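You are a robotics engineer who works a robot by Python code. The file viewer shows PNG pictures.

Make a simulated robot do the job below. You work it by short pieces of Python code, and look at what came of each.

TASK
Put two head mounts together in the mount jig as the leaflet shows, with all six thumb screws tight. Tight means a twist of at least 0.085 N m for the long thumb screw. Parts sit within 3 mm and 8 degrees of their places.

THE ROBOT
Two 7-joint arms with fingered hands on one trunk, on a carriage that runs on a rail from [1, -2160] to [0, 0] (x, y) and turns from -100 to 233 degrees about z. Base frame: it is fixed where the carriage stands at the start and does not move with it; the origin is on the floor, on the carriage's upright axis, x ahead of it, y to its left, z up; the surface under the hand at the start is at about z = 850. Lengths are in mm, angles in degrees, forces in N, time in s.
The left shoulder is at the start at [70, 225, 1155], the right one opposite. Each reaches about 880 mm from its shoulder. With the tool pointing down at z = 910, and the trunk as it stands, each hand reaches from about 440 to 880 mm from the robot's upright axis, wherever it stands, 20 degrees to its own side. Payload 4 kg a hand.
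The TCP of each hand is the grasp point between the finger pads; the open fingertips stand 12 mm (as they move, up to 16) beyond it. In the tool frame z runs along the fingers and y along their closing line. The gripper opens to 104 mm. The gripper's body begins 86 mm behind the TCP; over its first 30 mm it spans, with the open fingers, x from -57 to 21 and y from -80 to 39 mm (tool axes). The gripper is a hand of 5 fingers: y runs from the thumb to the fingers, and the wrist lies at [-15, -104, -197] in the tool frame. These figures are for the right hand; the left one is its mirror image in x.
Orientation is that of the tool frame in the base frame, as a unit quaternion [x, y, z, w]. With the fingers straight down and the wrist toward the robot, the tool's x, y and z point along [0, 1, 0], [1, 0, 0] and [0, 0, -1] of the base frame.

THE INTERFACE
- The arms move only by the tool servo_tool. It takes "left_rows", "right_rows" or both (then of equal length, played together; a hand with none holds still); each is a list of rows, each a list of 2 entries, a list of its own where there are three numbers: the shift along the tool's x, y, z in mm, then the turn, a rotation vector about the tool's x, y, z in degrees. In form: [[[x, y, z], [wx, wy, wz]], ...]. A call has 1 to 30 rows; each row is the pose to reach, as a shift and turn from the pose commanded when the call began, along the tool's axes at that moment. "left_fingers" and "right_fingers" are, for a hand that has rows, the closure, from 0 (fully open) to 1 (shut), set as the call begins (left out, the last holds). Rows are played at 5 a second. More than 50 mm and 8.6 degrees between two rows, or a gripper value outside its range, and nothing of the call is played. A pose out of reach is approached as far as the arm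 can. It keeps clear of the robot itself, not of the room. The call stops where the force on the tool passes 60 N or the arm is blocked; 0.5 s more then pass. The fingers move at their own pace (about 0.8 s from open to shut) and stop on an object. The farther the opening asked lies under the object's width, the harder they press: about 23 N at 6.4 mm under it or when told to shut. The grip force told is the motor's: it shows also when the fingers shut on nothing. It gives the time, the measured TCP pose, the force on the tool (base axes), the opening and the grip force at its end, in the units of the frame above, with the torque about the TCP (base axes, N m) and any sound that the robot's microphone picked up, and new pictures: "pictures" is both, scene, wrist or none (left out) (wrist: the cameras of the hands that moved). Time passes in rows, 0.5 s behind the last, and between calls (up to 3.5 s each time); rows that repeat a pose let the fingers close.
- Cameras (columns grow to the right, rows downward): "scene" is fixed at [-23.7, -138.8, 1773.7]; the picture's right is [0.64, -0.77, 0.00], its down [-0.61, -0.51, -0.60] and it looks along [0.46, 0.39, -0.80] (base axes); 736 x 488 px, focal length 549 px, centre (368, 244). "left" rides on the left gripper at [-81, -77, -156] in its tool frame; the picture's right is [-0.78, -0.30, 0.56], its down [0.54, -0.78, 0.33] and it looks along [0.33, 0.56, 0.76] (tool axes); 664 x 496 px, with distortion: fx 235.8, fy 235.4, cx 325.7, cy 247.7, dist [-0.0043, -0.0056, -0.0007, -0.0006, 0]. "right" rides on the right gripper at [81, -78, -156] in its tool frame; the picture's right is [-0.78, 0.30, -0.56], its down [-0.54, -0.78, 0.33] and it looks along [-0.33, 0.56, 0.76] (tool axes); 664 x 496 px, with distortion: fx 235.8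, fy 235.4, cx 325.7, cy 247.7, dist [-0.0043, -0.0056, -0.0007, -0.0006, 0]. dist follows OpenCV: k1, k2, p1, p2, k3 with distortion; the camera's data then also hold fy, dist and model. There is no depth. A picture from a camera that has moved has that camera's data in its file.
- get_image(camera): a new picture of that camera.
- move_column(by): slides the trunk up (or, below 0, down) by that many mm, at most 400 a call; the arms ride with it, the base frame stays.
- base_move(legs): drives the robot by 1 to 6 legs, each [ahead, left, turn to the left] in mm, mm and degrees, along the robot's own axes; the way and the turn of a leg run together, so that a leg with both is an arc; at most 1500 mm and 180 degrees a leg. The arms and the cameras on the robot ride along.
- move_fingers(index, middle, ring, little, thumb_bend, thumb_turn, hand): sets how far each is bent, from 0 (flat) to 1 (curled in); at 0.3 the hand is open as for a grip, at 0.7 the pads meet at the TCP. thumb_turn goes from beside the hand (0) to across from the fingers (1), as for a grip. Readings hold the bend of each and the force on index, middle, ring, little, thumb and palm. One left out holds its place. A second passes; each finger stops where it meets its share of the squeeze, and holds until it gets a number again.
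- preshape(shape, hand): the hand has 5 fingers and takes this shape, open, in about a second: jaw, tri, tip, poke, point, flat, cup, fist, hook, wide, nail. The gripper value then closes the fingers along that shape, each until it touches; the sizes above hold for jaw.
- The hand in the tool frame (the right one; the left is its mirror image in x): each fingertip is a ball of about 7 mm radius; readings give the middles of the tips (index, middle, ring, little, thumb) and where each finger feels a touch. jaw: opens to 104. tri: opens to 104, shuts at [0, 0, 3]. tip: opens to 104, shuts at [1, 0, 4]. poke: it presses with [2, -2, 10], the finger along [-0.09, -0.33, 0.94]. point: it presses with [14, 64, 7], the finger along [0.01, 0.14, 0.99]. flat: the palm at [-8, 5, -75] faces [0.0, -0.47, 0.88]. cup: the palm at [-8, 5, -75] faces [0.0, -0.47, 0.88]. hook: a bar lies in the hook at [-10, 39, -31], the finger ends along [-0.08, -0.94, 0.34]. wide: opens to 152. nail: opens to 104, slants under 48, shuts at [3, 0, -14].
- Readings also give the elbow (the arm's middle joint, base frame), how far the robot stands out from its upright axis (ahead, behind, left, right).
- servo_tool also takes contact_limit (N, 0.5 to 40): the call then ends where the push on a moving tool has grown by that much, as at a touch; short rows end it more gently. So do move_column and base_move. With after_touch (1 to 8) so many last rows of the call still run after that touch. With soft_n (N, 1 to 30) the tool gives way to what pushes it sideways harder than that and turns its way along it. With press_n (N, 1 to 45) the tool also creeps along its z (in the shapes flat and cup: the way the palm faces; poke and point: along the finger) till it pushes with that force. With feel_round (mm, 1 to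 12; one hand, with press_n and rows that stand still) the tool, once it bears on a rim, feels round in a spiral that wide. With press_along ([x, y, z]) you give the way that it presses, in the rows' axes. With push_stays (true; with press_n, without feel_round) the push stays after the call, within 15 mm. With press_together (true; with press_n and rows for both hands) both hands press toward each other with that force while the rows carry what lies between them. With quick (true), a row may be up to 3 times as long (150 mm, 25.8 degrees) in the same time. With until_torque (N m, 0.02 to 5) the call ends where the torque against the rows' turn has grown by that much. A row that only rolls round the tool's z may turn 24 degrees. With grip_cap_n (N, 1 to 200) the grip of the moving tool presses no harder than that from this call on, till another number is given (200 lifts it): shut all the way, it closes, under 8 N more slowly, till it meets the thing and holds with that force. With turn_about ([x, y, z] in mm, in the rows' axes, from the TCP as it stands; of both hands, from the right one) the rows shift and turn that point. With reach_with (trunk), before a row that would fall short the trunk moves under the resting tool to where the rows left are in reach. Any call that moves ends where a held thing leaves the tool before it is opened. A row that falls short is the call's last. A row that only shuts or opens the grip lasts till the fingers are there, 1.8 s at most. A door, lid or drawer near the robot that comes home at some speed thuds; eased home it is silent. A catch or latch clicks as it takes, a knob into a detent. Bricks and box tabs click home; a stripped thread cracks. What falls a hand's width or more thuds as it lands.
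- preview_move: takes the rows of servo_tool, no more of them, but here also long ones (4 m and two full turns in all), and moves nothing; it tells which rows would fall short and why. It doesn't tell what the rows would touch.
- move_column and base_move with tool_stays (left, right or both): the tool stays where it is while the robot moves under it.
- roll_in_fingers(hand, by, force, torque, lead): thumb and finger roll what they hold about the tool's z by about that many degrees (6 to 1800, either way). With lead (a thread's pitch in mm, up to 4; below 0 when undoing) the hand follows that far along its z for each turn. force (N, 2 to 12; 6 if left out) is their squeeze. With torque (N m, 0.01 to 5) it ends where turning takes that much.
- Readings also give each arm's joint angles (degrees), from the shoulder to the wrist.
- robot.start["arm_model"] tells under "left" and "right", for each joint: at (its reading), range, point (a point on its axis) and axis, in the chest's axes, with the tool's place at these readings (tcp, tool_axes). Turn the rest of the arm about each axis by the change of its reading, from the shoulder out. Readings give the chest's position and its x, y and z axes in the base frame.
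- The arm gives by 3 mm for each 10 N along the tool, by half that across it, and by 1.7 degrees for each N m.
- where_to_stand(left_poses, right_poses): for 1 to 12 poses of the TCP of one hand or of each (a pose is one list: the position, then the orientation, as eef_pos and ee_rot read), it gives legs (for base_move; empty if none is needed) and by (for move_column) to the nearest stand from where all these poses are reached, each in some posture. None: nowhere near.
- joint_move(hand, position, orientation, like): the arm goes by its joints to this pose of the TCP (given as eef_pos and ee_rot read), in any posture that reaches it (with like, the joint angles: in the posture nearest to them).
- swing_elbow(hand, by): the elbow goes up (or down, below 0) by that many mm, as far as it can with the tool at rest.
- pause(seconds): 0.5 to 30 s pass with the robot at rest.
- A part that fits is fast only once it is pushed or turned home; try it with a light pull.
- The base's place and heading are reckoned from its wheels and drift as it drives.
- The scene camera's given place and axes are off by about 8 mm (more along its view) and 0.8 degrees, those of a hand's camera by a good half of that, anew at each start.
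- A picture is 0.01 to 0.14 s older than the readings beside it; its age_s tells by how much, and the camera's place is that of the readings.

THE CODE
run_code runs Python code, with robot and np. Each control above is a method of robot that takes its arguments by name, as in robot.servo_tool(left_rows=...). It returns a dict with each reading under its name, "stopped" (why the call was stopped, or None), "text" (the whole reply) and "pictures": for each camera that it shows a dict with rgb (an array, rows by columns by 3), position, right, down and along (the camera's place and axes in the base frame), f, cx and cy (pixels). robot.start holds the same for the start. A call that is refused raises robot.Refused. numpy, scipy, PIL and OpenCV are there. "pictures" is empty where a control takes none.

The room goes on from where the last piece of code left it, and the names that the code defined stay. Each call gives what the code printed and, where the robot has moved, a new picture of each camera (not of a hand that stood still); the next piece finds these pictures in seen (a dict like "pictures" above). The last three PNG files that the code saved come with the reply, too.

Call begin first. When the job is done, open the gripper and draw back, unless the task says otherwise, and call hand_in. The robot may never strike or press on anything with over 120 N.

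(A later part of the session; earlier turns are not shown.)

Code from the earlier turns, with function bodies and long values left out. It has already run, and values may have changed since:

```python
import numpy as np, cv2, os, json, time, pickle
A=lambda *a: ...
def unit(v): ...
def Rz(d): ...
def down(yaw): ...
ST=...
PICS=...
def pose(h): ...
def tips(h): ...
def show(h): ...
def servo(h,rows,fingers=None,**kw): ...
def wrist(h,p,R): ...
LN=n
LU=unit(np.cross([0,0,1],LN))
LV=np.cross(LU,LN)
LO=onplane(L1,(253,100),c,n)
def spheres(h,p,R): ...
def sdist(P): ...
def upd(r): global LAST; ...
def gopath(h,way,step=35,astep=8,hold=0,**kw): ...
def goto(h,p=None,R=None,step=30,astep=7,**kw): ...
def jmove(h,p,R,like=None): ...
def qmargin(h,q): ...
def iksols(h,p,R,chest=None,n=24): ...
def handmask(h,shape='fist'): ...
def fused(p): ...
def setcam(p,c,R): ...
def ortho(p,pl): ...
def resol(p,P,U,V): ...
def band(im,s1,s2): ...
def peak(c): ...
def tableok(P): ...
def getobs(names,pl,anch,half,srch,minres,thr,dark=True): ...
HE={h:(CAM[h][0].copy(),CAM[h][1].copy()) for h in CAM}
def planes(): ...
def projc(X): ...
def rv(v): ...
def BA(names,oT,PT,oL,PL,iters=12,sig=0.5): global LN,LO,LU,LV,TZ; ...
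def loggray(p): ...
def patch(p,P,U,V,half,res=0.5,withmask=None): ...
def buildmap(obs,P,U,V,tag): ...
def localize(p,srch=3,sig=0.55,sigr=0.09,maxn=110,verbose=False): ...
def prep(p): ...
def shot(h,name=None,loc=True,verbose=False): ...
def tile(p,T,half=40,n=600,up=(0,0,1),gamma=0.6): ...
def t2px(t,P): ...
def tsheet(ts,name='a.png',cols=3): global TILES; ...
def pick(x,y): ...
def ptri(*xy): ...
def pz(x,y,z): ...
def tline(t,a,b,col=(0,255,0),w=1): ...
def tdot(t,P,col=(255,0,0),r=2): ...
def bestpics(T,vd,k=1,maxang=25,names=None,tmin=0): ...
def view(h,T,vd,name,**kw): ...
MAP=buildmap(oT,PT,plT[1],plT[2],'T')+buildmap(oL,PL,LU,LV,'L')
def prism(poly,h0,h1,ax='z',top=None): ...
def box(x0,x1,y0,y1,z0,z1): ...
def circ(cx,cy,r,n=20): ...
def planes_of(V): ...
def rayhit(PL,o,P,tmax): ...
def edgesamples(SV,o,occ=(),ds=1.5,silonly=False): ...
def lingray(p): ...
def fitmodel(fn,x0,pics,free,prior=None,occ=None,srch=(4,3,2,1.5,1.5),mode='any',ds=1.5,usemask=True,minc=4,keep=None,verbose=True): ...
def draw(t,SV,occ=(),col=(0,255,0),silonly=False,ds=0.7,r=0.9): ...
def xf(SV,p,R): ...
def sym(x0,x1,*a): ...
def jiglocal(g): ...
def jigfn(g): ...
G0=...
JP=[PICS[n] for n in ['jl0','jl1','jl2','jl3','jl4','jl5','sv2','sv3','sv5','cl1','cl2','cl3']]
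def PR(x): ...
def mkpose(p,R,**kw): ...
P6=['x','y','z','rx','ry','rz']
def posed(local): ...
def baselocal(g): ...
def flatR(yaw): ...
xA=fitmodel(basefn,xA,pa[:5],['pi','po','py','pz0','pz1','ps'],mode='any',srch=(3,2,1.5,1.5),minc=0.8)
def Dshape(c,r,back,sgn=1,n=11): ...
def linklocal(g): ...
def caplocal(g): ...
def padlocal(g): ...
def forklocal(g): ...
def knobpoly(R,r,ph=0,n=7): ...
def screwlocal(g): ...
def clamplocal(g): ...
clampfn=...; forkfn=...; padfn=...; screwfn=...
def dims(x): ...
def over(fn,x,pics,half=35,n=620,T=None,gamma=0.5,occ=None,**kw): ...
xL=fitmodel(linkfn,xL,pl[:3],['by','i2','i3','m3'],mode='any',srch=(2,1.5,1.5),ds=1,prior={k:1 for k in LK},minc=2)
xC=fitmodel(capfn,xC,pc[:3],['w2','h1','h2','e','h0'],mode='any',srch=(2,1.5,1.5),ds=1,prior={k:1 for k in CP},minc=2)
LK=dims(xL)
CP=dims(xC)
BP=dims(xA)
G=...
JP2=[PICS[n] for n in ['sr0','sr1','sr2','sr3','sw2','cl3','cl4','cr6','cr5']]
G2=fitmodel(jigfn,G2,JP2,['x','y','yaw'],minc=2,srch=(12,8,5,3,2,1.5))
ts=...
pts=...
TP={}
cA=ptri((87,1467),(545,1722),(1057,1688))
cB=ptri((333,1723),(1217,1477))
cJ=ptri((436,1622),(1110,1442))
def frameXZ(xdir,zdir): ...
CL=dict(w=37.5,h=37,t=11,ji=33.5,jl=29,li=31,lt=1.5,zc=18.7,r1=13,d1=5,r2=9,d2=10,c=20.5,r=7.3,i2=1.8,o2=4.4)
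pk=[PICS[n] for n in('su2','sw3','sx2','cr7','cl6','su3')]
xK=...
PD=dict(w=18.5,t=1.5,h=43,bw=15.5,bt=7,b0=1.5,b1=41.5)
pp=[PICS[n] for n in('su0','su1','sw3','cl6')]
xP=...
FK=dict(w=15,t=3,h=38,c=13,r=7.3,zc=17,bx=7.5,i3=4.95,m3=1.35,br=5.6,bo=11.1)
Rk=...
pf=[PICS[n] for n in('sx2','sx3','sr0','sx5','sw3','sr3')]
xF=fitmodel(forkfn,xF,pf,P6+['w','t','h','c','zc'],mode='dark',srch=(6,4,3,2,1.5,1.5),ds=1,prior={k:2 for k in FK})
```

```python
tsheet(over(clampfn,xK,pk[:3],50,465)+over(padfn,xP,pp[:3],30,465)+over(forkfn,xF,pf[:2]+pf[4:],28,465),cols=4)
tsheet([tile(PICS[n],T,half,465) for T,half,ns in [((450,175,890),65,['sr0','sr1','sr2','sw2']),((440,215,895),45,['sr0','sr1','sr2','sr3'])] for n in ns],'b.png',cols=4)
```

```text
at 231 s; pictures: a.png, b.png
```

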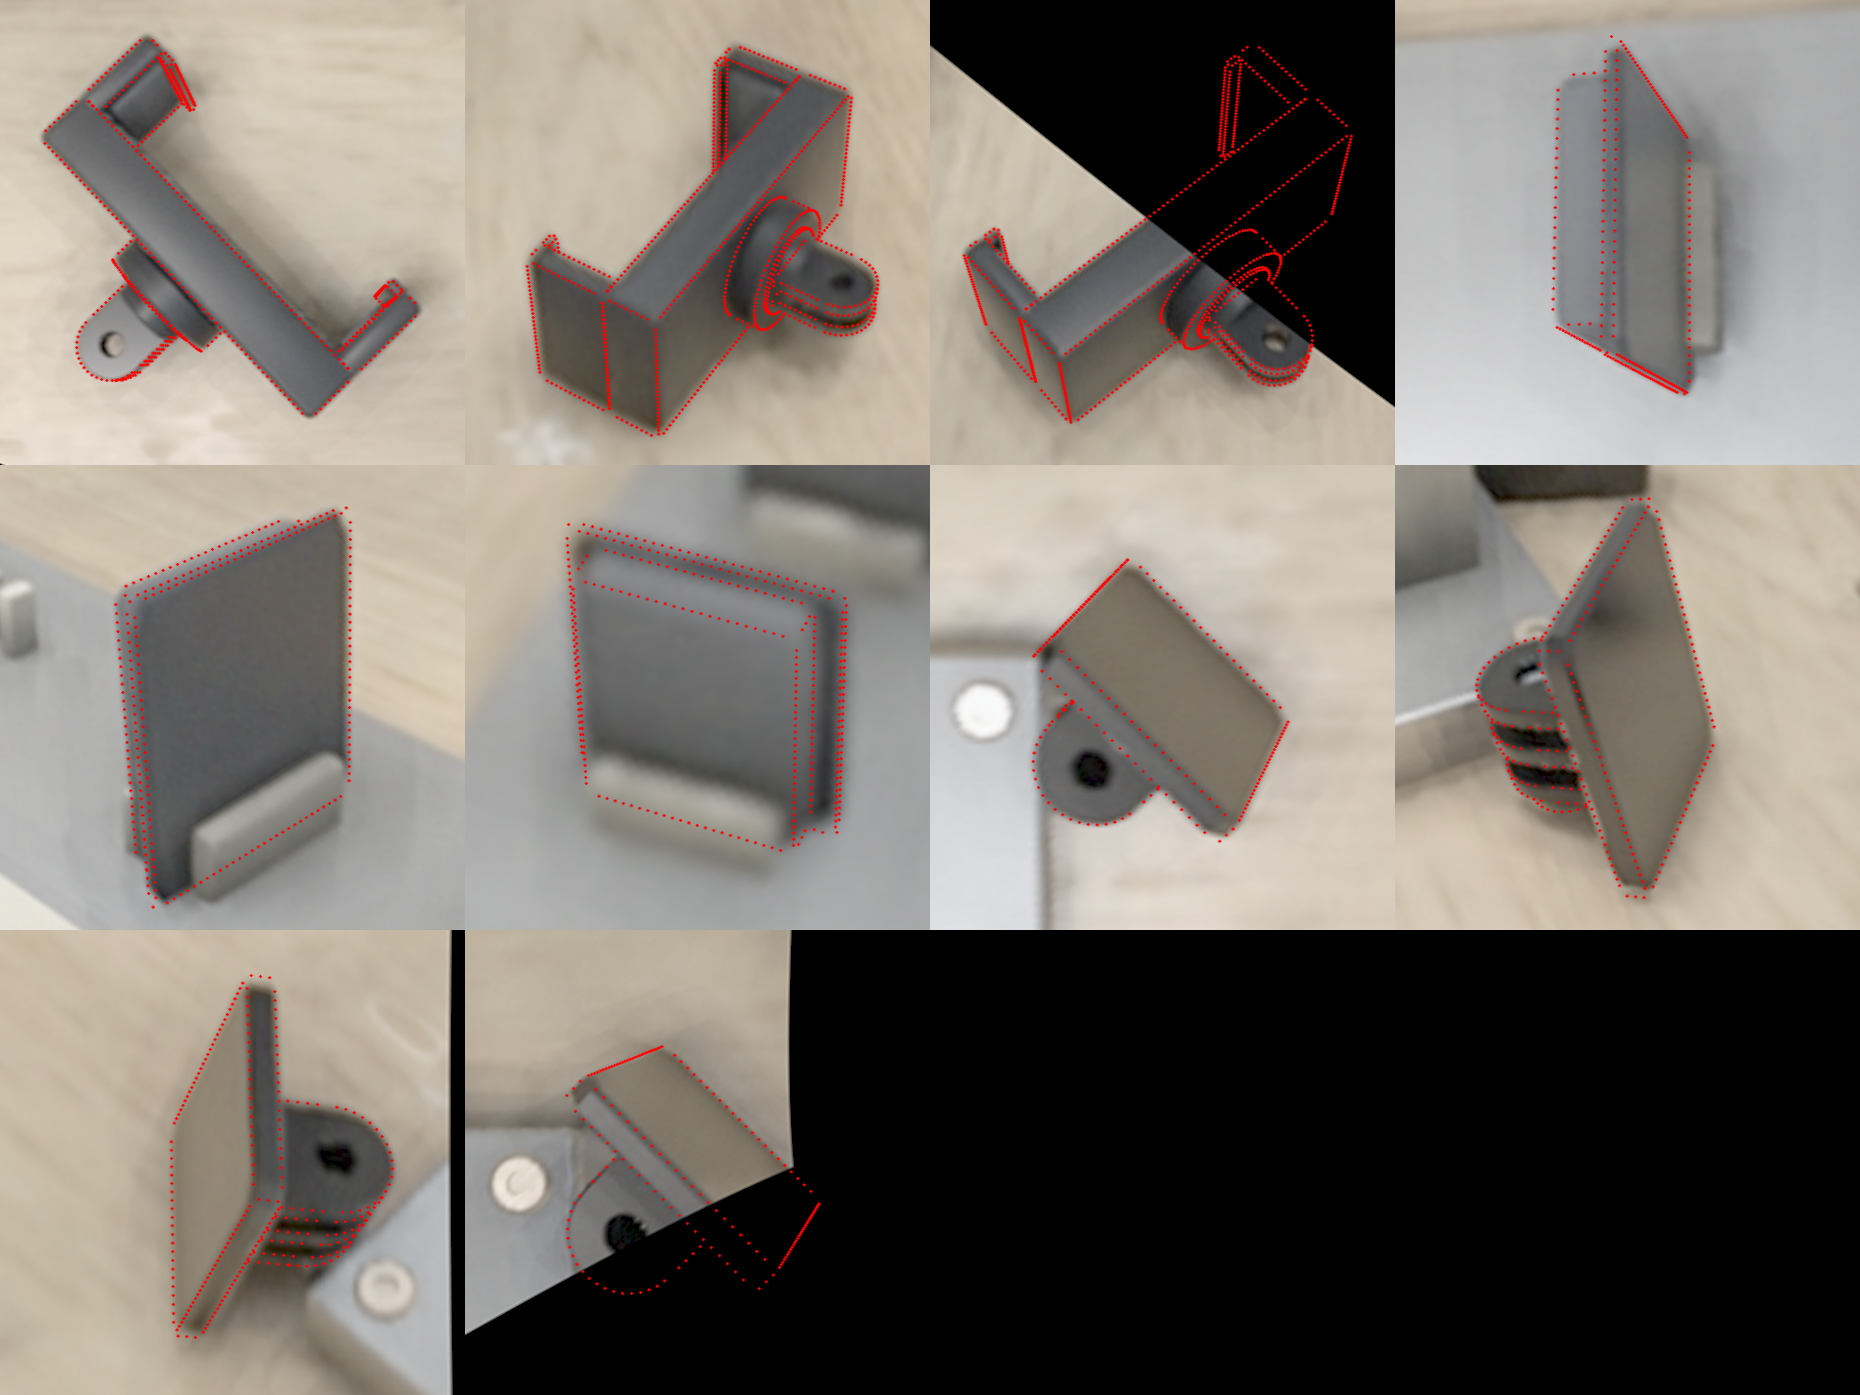

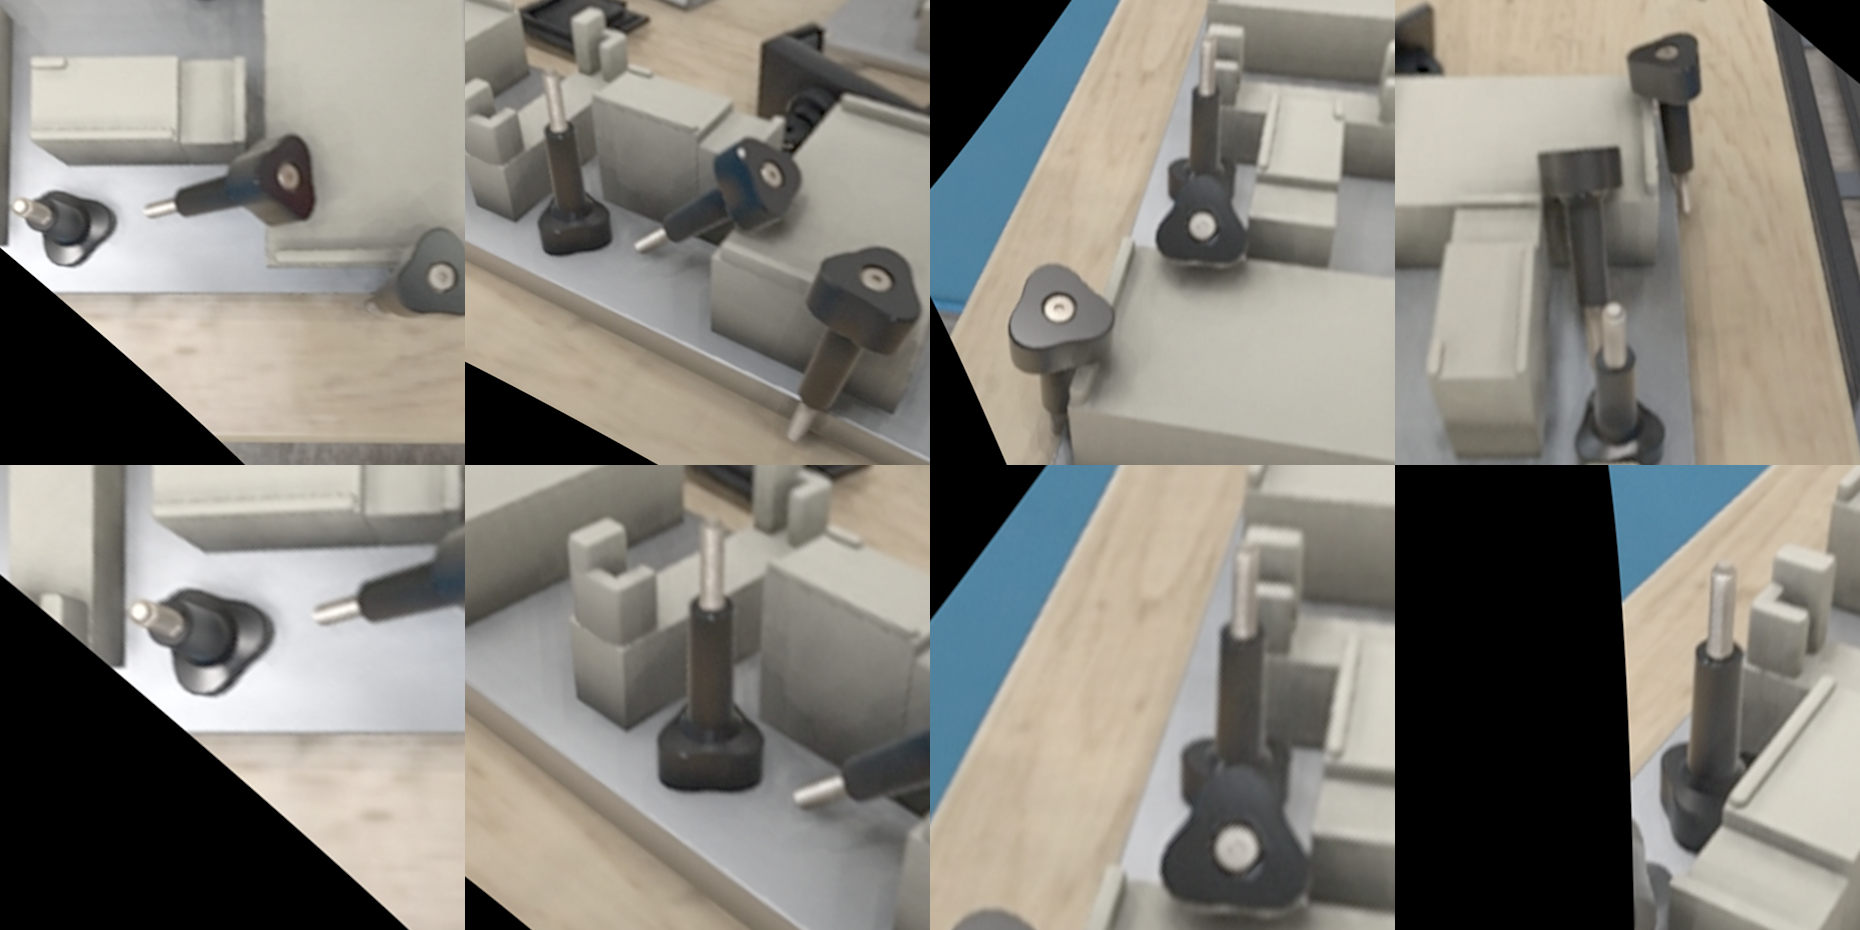

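```python
CL=dims(xK); CL.update(d2=11,r2=9); PD=dims(xP); FK=dims(xF)
s1=ptri((142,610),(713,522),(1247,545),(1722,568)); s2k=ptri((288,176),(771,174),(1202,226)); s2t=ptri((146,211),(638,246)); s3k=ptri((440,276),(875,277),(1058,308),(1667,51)); s3t=ptri((794,438),(1687,212))
print(s1,s2k,s2t,s3k,s3t,np.linalg.norm(s2k[0]-s2t[0]),np.linalg.norm(s3k[0]-s3t[0]))
SC=dict(kR=14.5,kr=6.5,ph=0,l1=33,l2=47,r1=4.5,r0=2.5,l0=19)
lib14=r'''
def frameXZ(xdir,zdir):
    z=unit(zdir); x=unit(A(xdir)-z*(z@A(xdir))); return np.array([x,np.cross(z,x),z]).T
def notthread(p,P,x):
    o,R=PR(x); return (P-o)@R[:,2]>-0.3
def fitscrew(knob,tip,pics,free=(),occ=None,phs=(0,30,60,90),**kw):
    z=unit(A(knob)-A(tip)); best=None
    for ph in phs:
        x=mkpose(A(knob)-z*SC['l2'],frameXZ(np.cross(z,[0.1,0.05,1]) if abs(z[2])<0.9 else (1,0,0),z),**dict(SC,ph=ph))
        x=fitmodel(screwfn,x,pics,['x','y','z','ph']+[k for k,c in zip(('rx','ry','rz'),abs(z)) if c<abs(z).max()]+list(free),mode='dark',srch=(6,4,3,2,1.5),ds=1,keep=notthread,occ=occ,verbose=False,prior=dict({k:2 for k in free},ph=20),**kw)
        sc_=x['_n']/(0.15+x['_med'])
        if best is None or sc_>best[0]: best=(sc_,x)
    x=best[1]; o,R=PR(x); print('screw shoulder',o,'axis',R[:,2],'ph %.0f'%x['ph'],'n',x['_n'],'med %.2f'%x['_med'],{k:round(x[k],2) for k in free}); return x
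'''
open('/workdir/lib14.py','w').write(lib14); exec(lib14)
ps=[PICS[n] for n in('sr0','sr1','sr2','sw2','sr3')]; J2=jigfn(G2); fr=['kR','kr','l1','l2','r1']
xS1=fitscrew(s1[0]*A(1,1,0)+A(0,0,862),s1[0],ps,fr,J2); xS2=fitscrew(s2k[0],s2t[0],ps[:4],fr,J2); xS3=fitscrew(s3k[0],s3t[0],ps[:4],fr,J2)
tsheet(over(screwfn,xS1,ps[:4],40,465)+over(screwfn,xS2,ps[:4],40,465)+over(screwfn,xS3,ps[:4],40,465),cols=4)
```

```text
(array([453.93, 224.65, 924.28]), [0.5, 0.4, 0.6, 0.6]) (array([463.19, 160.01, 907.61]), [0.1, 0.2, 0.2]) (array([458.91, 203.08, 863.9 ]), [0.0, 0.0]) (array([437.17, 122.25, 911.52]), [0.2, 0.2, 0.5, 0.2]) (array([428.78, 131.82, 849.79]), [1.0, 0.6]) 61.50976591635592 63.030730562881416
screw shoulder [453.87 225.04 905.52] axis [ 0. -0. -1.] ph 76 n 513 med 0.23 {'kR': np.float64(12.64), 'kr': np.float64(5.47), 'l1': np.float64(32.22), 'l2': np.float64(42.92), 'r1': np.float64(4.46)}
screw shoulder [460.17 189.63 876.52] axis [ 0.07 -0.69  0.72] ph 38 n 429 med 0.20 {'kR': np.float64(12.43), 'kr': np.float64(5.5), 'l1': np.float64(32.35), 'l2': np.float64(43.39), 'r1': np.float64(4.34)}
screw shoulder [431.54 128.97 869.34] axis [ 0.13 -0.16  0.98] ph 117 n 434 med 0.20 {'kR': np.float64(12.55), 'kr': np.float64(5.84), 'l1': np.float64(32.03), 'l2': np.float64(42.76), 'r1': np.float64(4.42)}
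at 231 s; pictures: a.png
```

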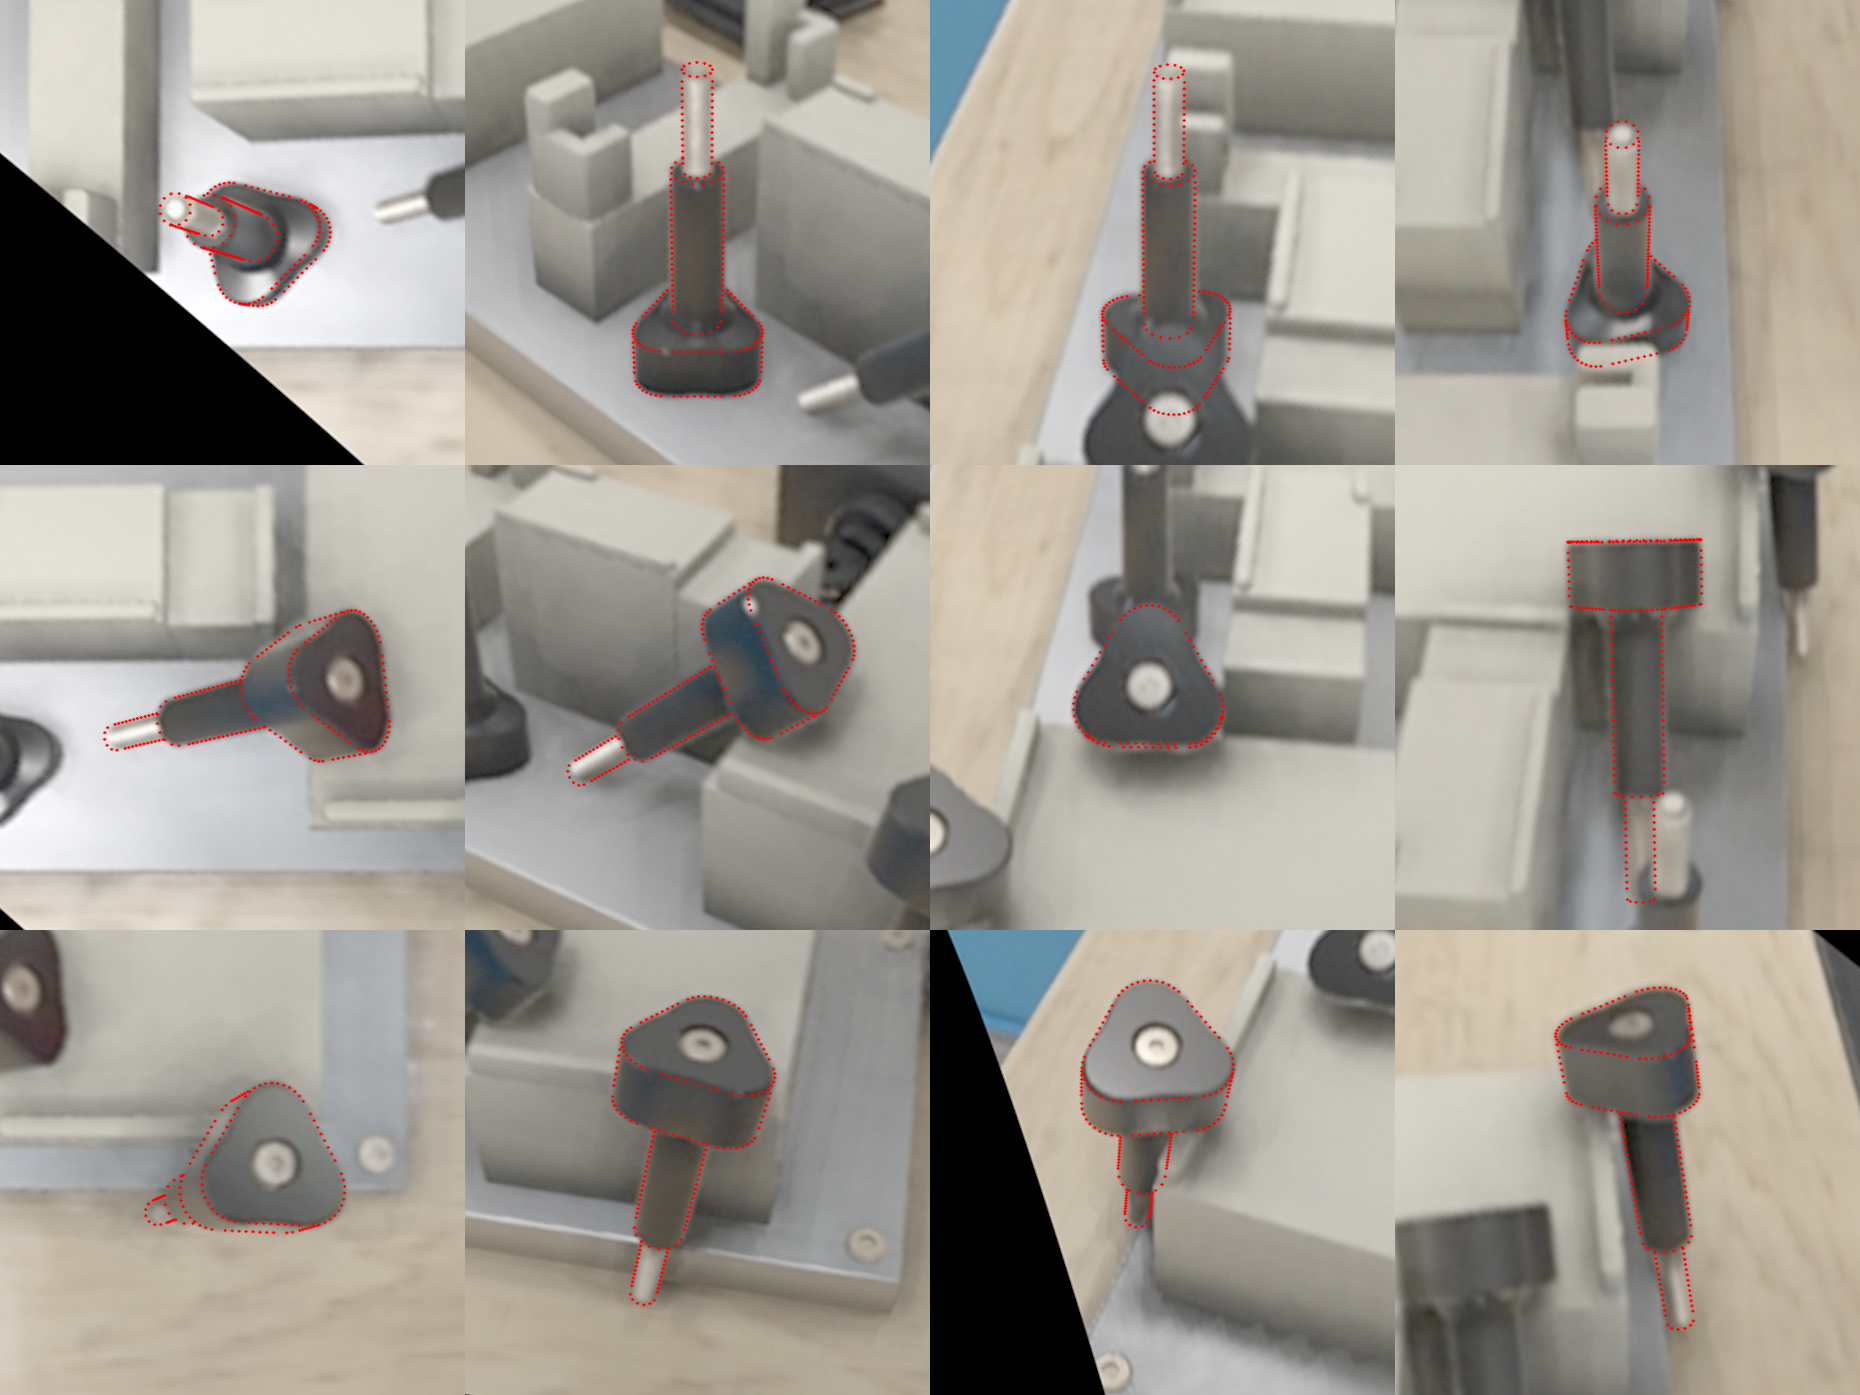

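```python
SC.update(kR=12.55,kr=5.6,l1=32.2,l2=43.0,r1=4.4,l0=19.3)
pickle.dump(dict(MAP=MAP,HE=HE,G=G,G2=G2,BP=BP,LK=LK,CP=CP,PD=PD,FK=FK,SC=SC,CL=CL,L=(LO,LU,LV,LN)),open('/workdir/state.pkl','wb'))
gopath('left',[(pose('left')[0]+A(-40,-20,90),pose('left')[1]),(A(500,450,1080),down(-50))]); print(ST['left_joint angles'])
goto('right',A(560,60,1060),down(90))
for shape in ('tip','nail','tri'):
    upd(robot.preshape(shape=shape,hand='right'))
    for c in (0,0.3,0.5,0.7,0.8,0.9,1.0):
        servo('right',[[[0,0,0],[0,0,0]]]*3,c)
        print(shape,c,ST['right_opening'],ST['right_grip_force'],ST['right_fingertips'],ST['right_bend'])
```

```text
[47.0, 51.1, 7.3, 88.2, 78.7, -115.4, -36.6]
tip 0 92.5 0.0 [[0.7, 57.5, 0.9], [-8.8, -4.2, -47.6], [-23.5, -6.1, -54.5], [-36.1, -8.1, -62.6], [-0.3, -59.4, 1.9]] [0.31, 0.93, 0.95, 0.96, 0.33, 0.97]
tip 0.3 76.3 0.0 [[-0.2, 42.9, 3.8], [-8.8, -4.2, -47.6], [-24.7, -6.6, -54.7], [-36.1, -8.1, -62.6], [0.3, -44.1, 4.1]] [0.42, 0.93, 0.95, 0.96, 0.4, 1.0]
tip 0.5 51.0 0.1 [[0.0, 33.1, 4.3], [-8.8, -4.2, -47.6], [-24.7, -6.6, -54.7], [-36.5, -8.2, -61.3], [-0.4, -34.0, 3.0]] [0.5, 0.93, 0.95, 0.96, 0.51, 1.0]
tip 0.7 29.4 0.1 [[1.1, 21.7, 4.1], [-8.8, -4.2, -47.6], [-24.7, -6.6, -54.7], [-35.9, -7.6, -62.2], [-0.1, -23.6, 2.8]] [0.58, 0.93, 0.95, 0.96, 0.59, 1.0]
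tip 0.8 19.9 0.1 [[-0.3, 17.2, 5.0], [-8.8, -4.2, -47.6], [-24.8, -7.1, -56.1], [-36.6, -8.0, -62.6], [0.2, -19.4, 2.9]] [0.62, 0.93, 0.95, 0.96, 0.63, 1.0]
tip 0.9 9.2 0.1 [[1.4, 12.0, 4.0], [-8.8, -4.2, -47.6], [-25.1, -6.6, -54.9], [-36.7, -7.8, -61.7], [0.1, -12.8, 2.9]] [0.65, 0.93, 0.95, 0.96, 0.67, 1.0]
tip 1.0 0.0 23.1 [[3.2, 1.9, 3.0], [-9.8, -3.7, -53.9], [-24.9, -6.6, -61.7], [-36.0, -7.7, -66.9], [-4.4, -3.4, 1.9]] [0.71, 0.97, 0.99, 1.0, 0.7, 1.0]
nail 0 96.3 0.0 [[-0.1, 54.7, 2.6], [-8.8, -3.7, -47.0], [-25.2, -6.7, -55.1], [-36.7, -7.8, -60.8], [0.0, -59.5, 2.4]] [0.31, 0.93, 0.95, 0.96, 0.34, 0.97]
nail 0.3 72.4 0.1 [[0.4, 42.3, 4.1], [-8.8, -3.7, -47.0], [-25.2, -6.7, -55.1], [-35.5, -8.7, -61.9], [-0.1, -43.8, 3.2]] [0.42, 0.93, 0.95, 0.96, 0.42, 1.0]
nail 0.5 51.9 0.1 [[0.2, 33.1, -11.5], [-8.8, -3.7, -47.0], [-24.6, -6.9, -57.1], [-37.0, -8.0, -61.5], [-0.2, -34.2, -11.9]] [0.57, 0.93, 0.95, 0.96, 0.38, 1.0]
nail 0.7 31.5 0.0 [[2.4, 21.4, -13.6], [-8.8, -3.7, -47.0], [-25.0, -6.8, -55.5], [-36.0, -8.0, -61.5], [1.6, -24.5, -14.7]] [0.7, 0.93, 0.95, 0.96, 0.5, 1.0]
nail 0.8 20.4 0.0 [[2.8, 17.0, -13.7], [-7.5, -3.0, -46.2], [-25.0, -6.8, -55.5], [-36.1, -7.9, -62.0], [1.6, -17.8, -16.0]] [0.72, 0.93, 0.95, 0.96, 0.5, 1.0]
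nail 0.9 10.3 0.0 [[3.0, 11.5, -14.1], [-8.6, -4.3, -46.9], [-25.0, -6.8, -55.5], [-36.6, -7.4, -61.9], [1.9, -13.2, -14.5]] [0.74, 0.93, 0.95, 0.96, 0.5, 1.0]
nail 1.0 0.0 23.0 [[3.7, 3.1, -13.9], [-8.7, -4.6, -53.0], [-25.2, -7.1, -61.7], [-36.4, -8.5, -67.2], [1.9, -6.0, -15.1]] [0.77, 0.97, 0.99, 1.0, 0.52, 1.0]
tri 0 102.7 0.0 [[9.2, 56.3, 3.7], [-8.7, 58.6, 3.8], [-25.3, -6.5, -54.7], [-37.8, -9.2, -62.3], [0.0, -58.9, 1.8]] [0.31, 0.3, 0.95, 0.96, 0.33, 0.97]
tri 0.3 71.6 0.0 [[8.9, 43.2, 3.4], [-8.6, 43.9, 3.9], [-25.3, -6.5, -54.7], [-36.5, -7.5, -61.0], [0.2, -44.0, 3.0]] [0.42, 0.42, 0.95, 0.96, 0.43, 0.99]
tri 0.5 51.7 0.1 [[8.4, 33.0, 4.3], [-8.9, 32.6, 3.8], [-25.3, -6.5, -54.7], [-36.5, -7.5, -61.0], [-0.1, -34.3, 3.4]] [0.5, 0.5, 0.95, 0.96, 0.5, 1.0]
tri 0.7 29.6 0.0 [[8.6, 22.0, 3.5], [-8.7, 22.3, 4.0], [-25.3, -6.5, -54.7], [-36.5, -7.5, -61.0], [-0.2, -24.0, 3.7]] [0.58, 0.58, 0.95, 0.96, 0.59, 1.0]
tri 0.8 18.1 0.0 [[8.1, 16.6, 4.6], [-8.1, 17.5, 4.3], [-25.3, -6.5, -54.7], [-36.1, -8.0, -61.4], [0.0, -17.9, 3.0]] [0.62, 0.62, 0.95, 0.96, 0.63, 1.0]
tri 0.9 9.4 0.1 [[9.7, 12.8, 3.9], [-8.9, 11.2, 4.0], [-25.3, -6.5, -54.7], [-35.7, -7.6, -62.2], [0.1, -13.6, 3.0]] [0.65, 0.66, 0.95, 0.96, 0.66, 1.0]
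tri 1.0 0.0 23.0 [[8.3, 0.9, 3.1], [-9.6, -7.2, -1.7], [-25.0, -7.4, -60.0], [-36.4, -6.9, -65.6], [0.0, 7.3, -2.3]] [0.71, 0.75, 0.98, 1.0, 0.75, 1.0]
at 268 s; pictures: scene, right, left
```

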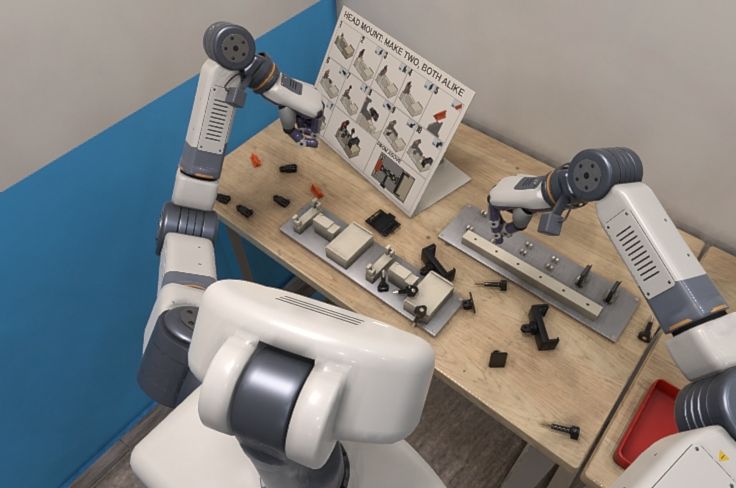

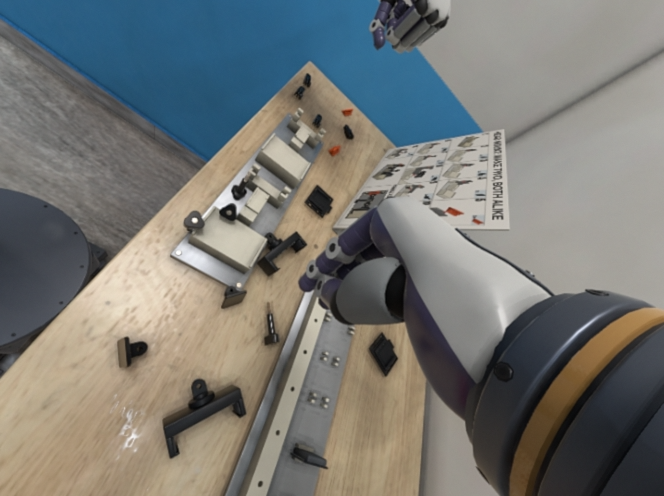

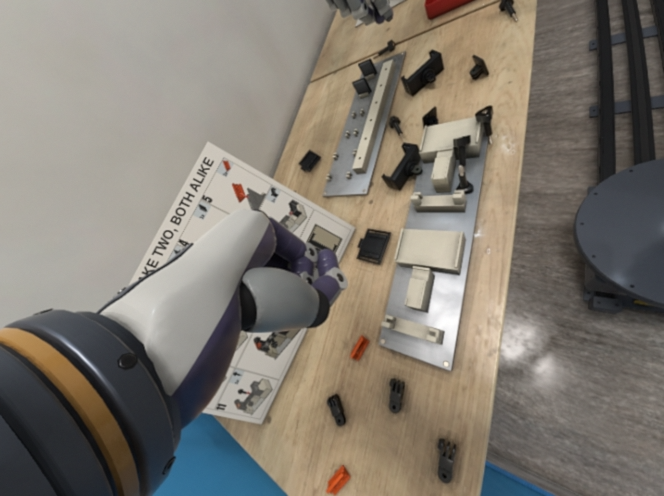

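```python
lib15=r'''
OTHER={'left':'right','right':'left'}
def otherspheres(h):
    o=OTHER[h]; p,R=pose(o); c,r=spheres(o,p,R); T=tips(o); el=A(ST[o+'_elbow']); w=wrist(o,p,R)
    return np.r_[c,T,[w+(el-w)*t for t in(.2,.4,.6,.8,1)]],np.r_[r,np.full(5,18.),np.full(5,58.)]
def clearance(h,p,R):
    c,r=spheres(h,p,R)
    if ST[h+'_shape']!='fist':
        c=np.r_[c,p+A(ST[h+'_fingertips'])@R.T]; r=np.r_[r,np.full(5,12.)]
    oc,orad=otherspheres(h)
    return min((sdist(c)-r).min(),(np.linalg.norm(c[:,None]-oc[None],axis=2)-r[:,None]-orad[None]).min()-5)
def fingers(h,c,n=3,**kw): return servo(h,[[[0,0,0],[0,0,0]]]*n,c,**kw)
def opn(mm): return float(np.clip(1-mm/104.,0,1))
def shape(h,s): return upd(robot.preshape(shape=s,hand=h))
def elbow(h,z):
    d=z-ST[h+'_elbow'][2]
    if abs(d)>15: upd(robot.swing_elbow(hand=h,by=float(d)))
'''
open('/workdir/lib15.py','w').write(lib15); exec(lib15)
elbow('left',1180); print(ST['left_joint angles'])
shape('right','tip'); goto('right',A(570,110,1010),down(0),fingers=opn(20)); show('right')
T=pose('right')[0]+A(0,0,25)
a=view('left',T,(0,1,0.05),'hs0',half=50,N=4000,dr=(100,220),top=60,spread=0.06)
ts=[]
for shp,mm in (('tip',20),('tip',64),('nail',12),('tri',20),('tip',4)):
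    shape('right',shp); fingers('right',opn(mm),5); a=shot('left','hs_%s%d'%(shp,mm)); b=shot('right','ho_%s%d'%(shp,mm)); t=tile(a,T+A(0,0,10),60,620); tdot(t,b['vp']+b['tips']@b['vR'].T); ts.append(t)
t=tile(b,b['vp'],50,620); tdot(t,b['vp']+b['tips']@b['vR'].T); ts.append(t)
tsheet(ts)
```

```text
[71.2, 79.8, -51.1, 88.6, 110.6, -82.1, -39.8]
t=274 right p=[ 571.   111.3 1009.8] z=[-0.  0. -1.] y=[ 1.  0. -0.] F=[0.5 0.5 0. ] T=[ 0.01 -0.01  0.03] open=17.5 grip=0.0 ff=[0.1, 0.0, 0.0, 0.0, 0.0, 0.0] stop=None
hs0 res 2.32 err 2.5 nloc 14 [0.23 0.26 0.16]
at 297 s; pictures: scene, right, left, a.png
```

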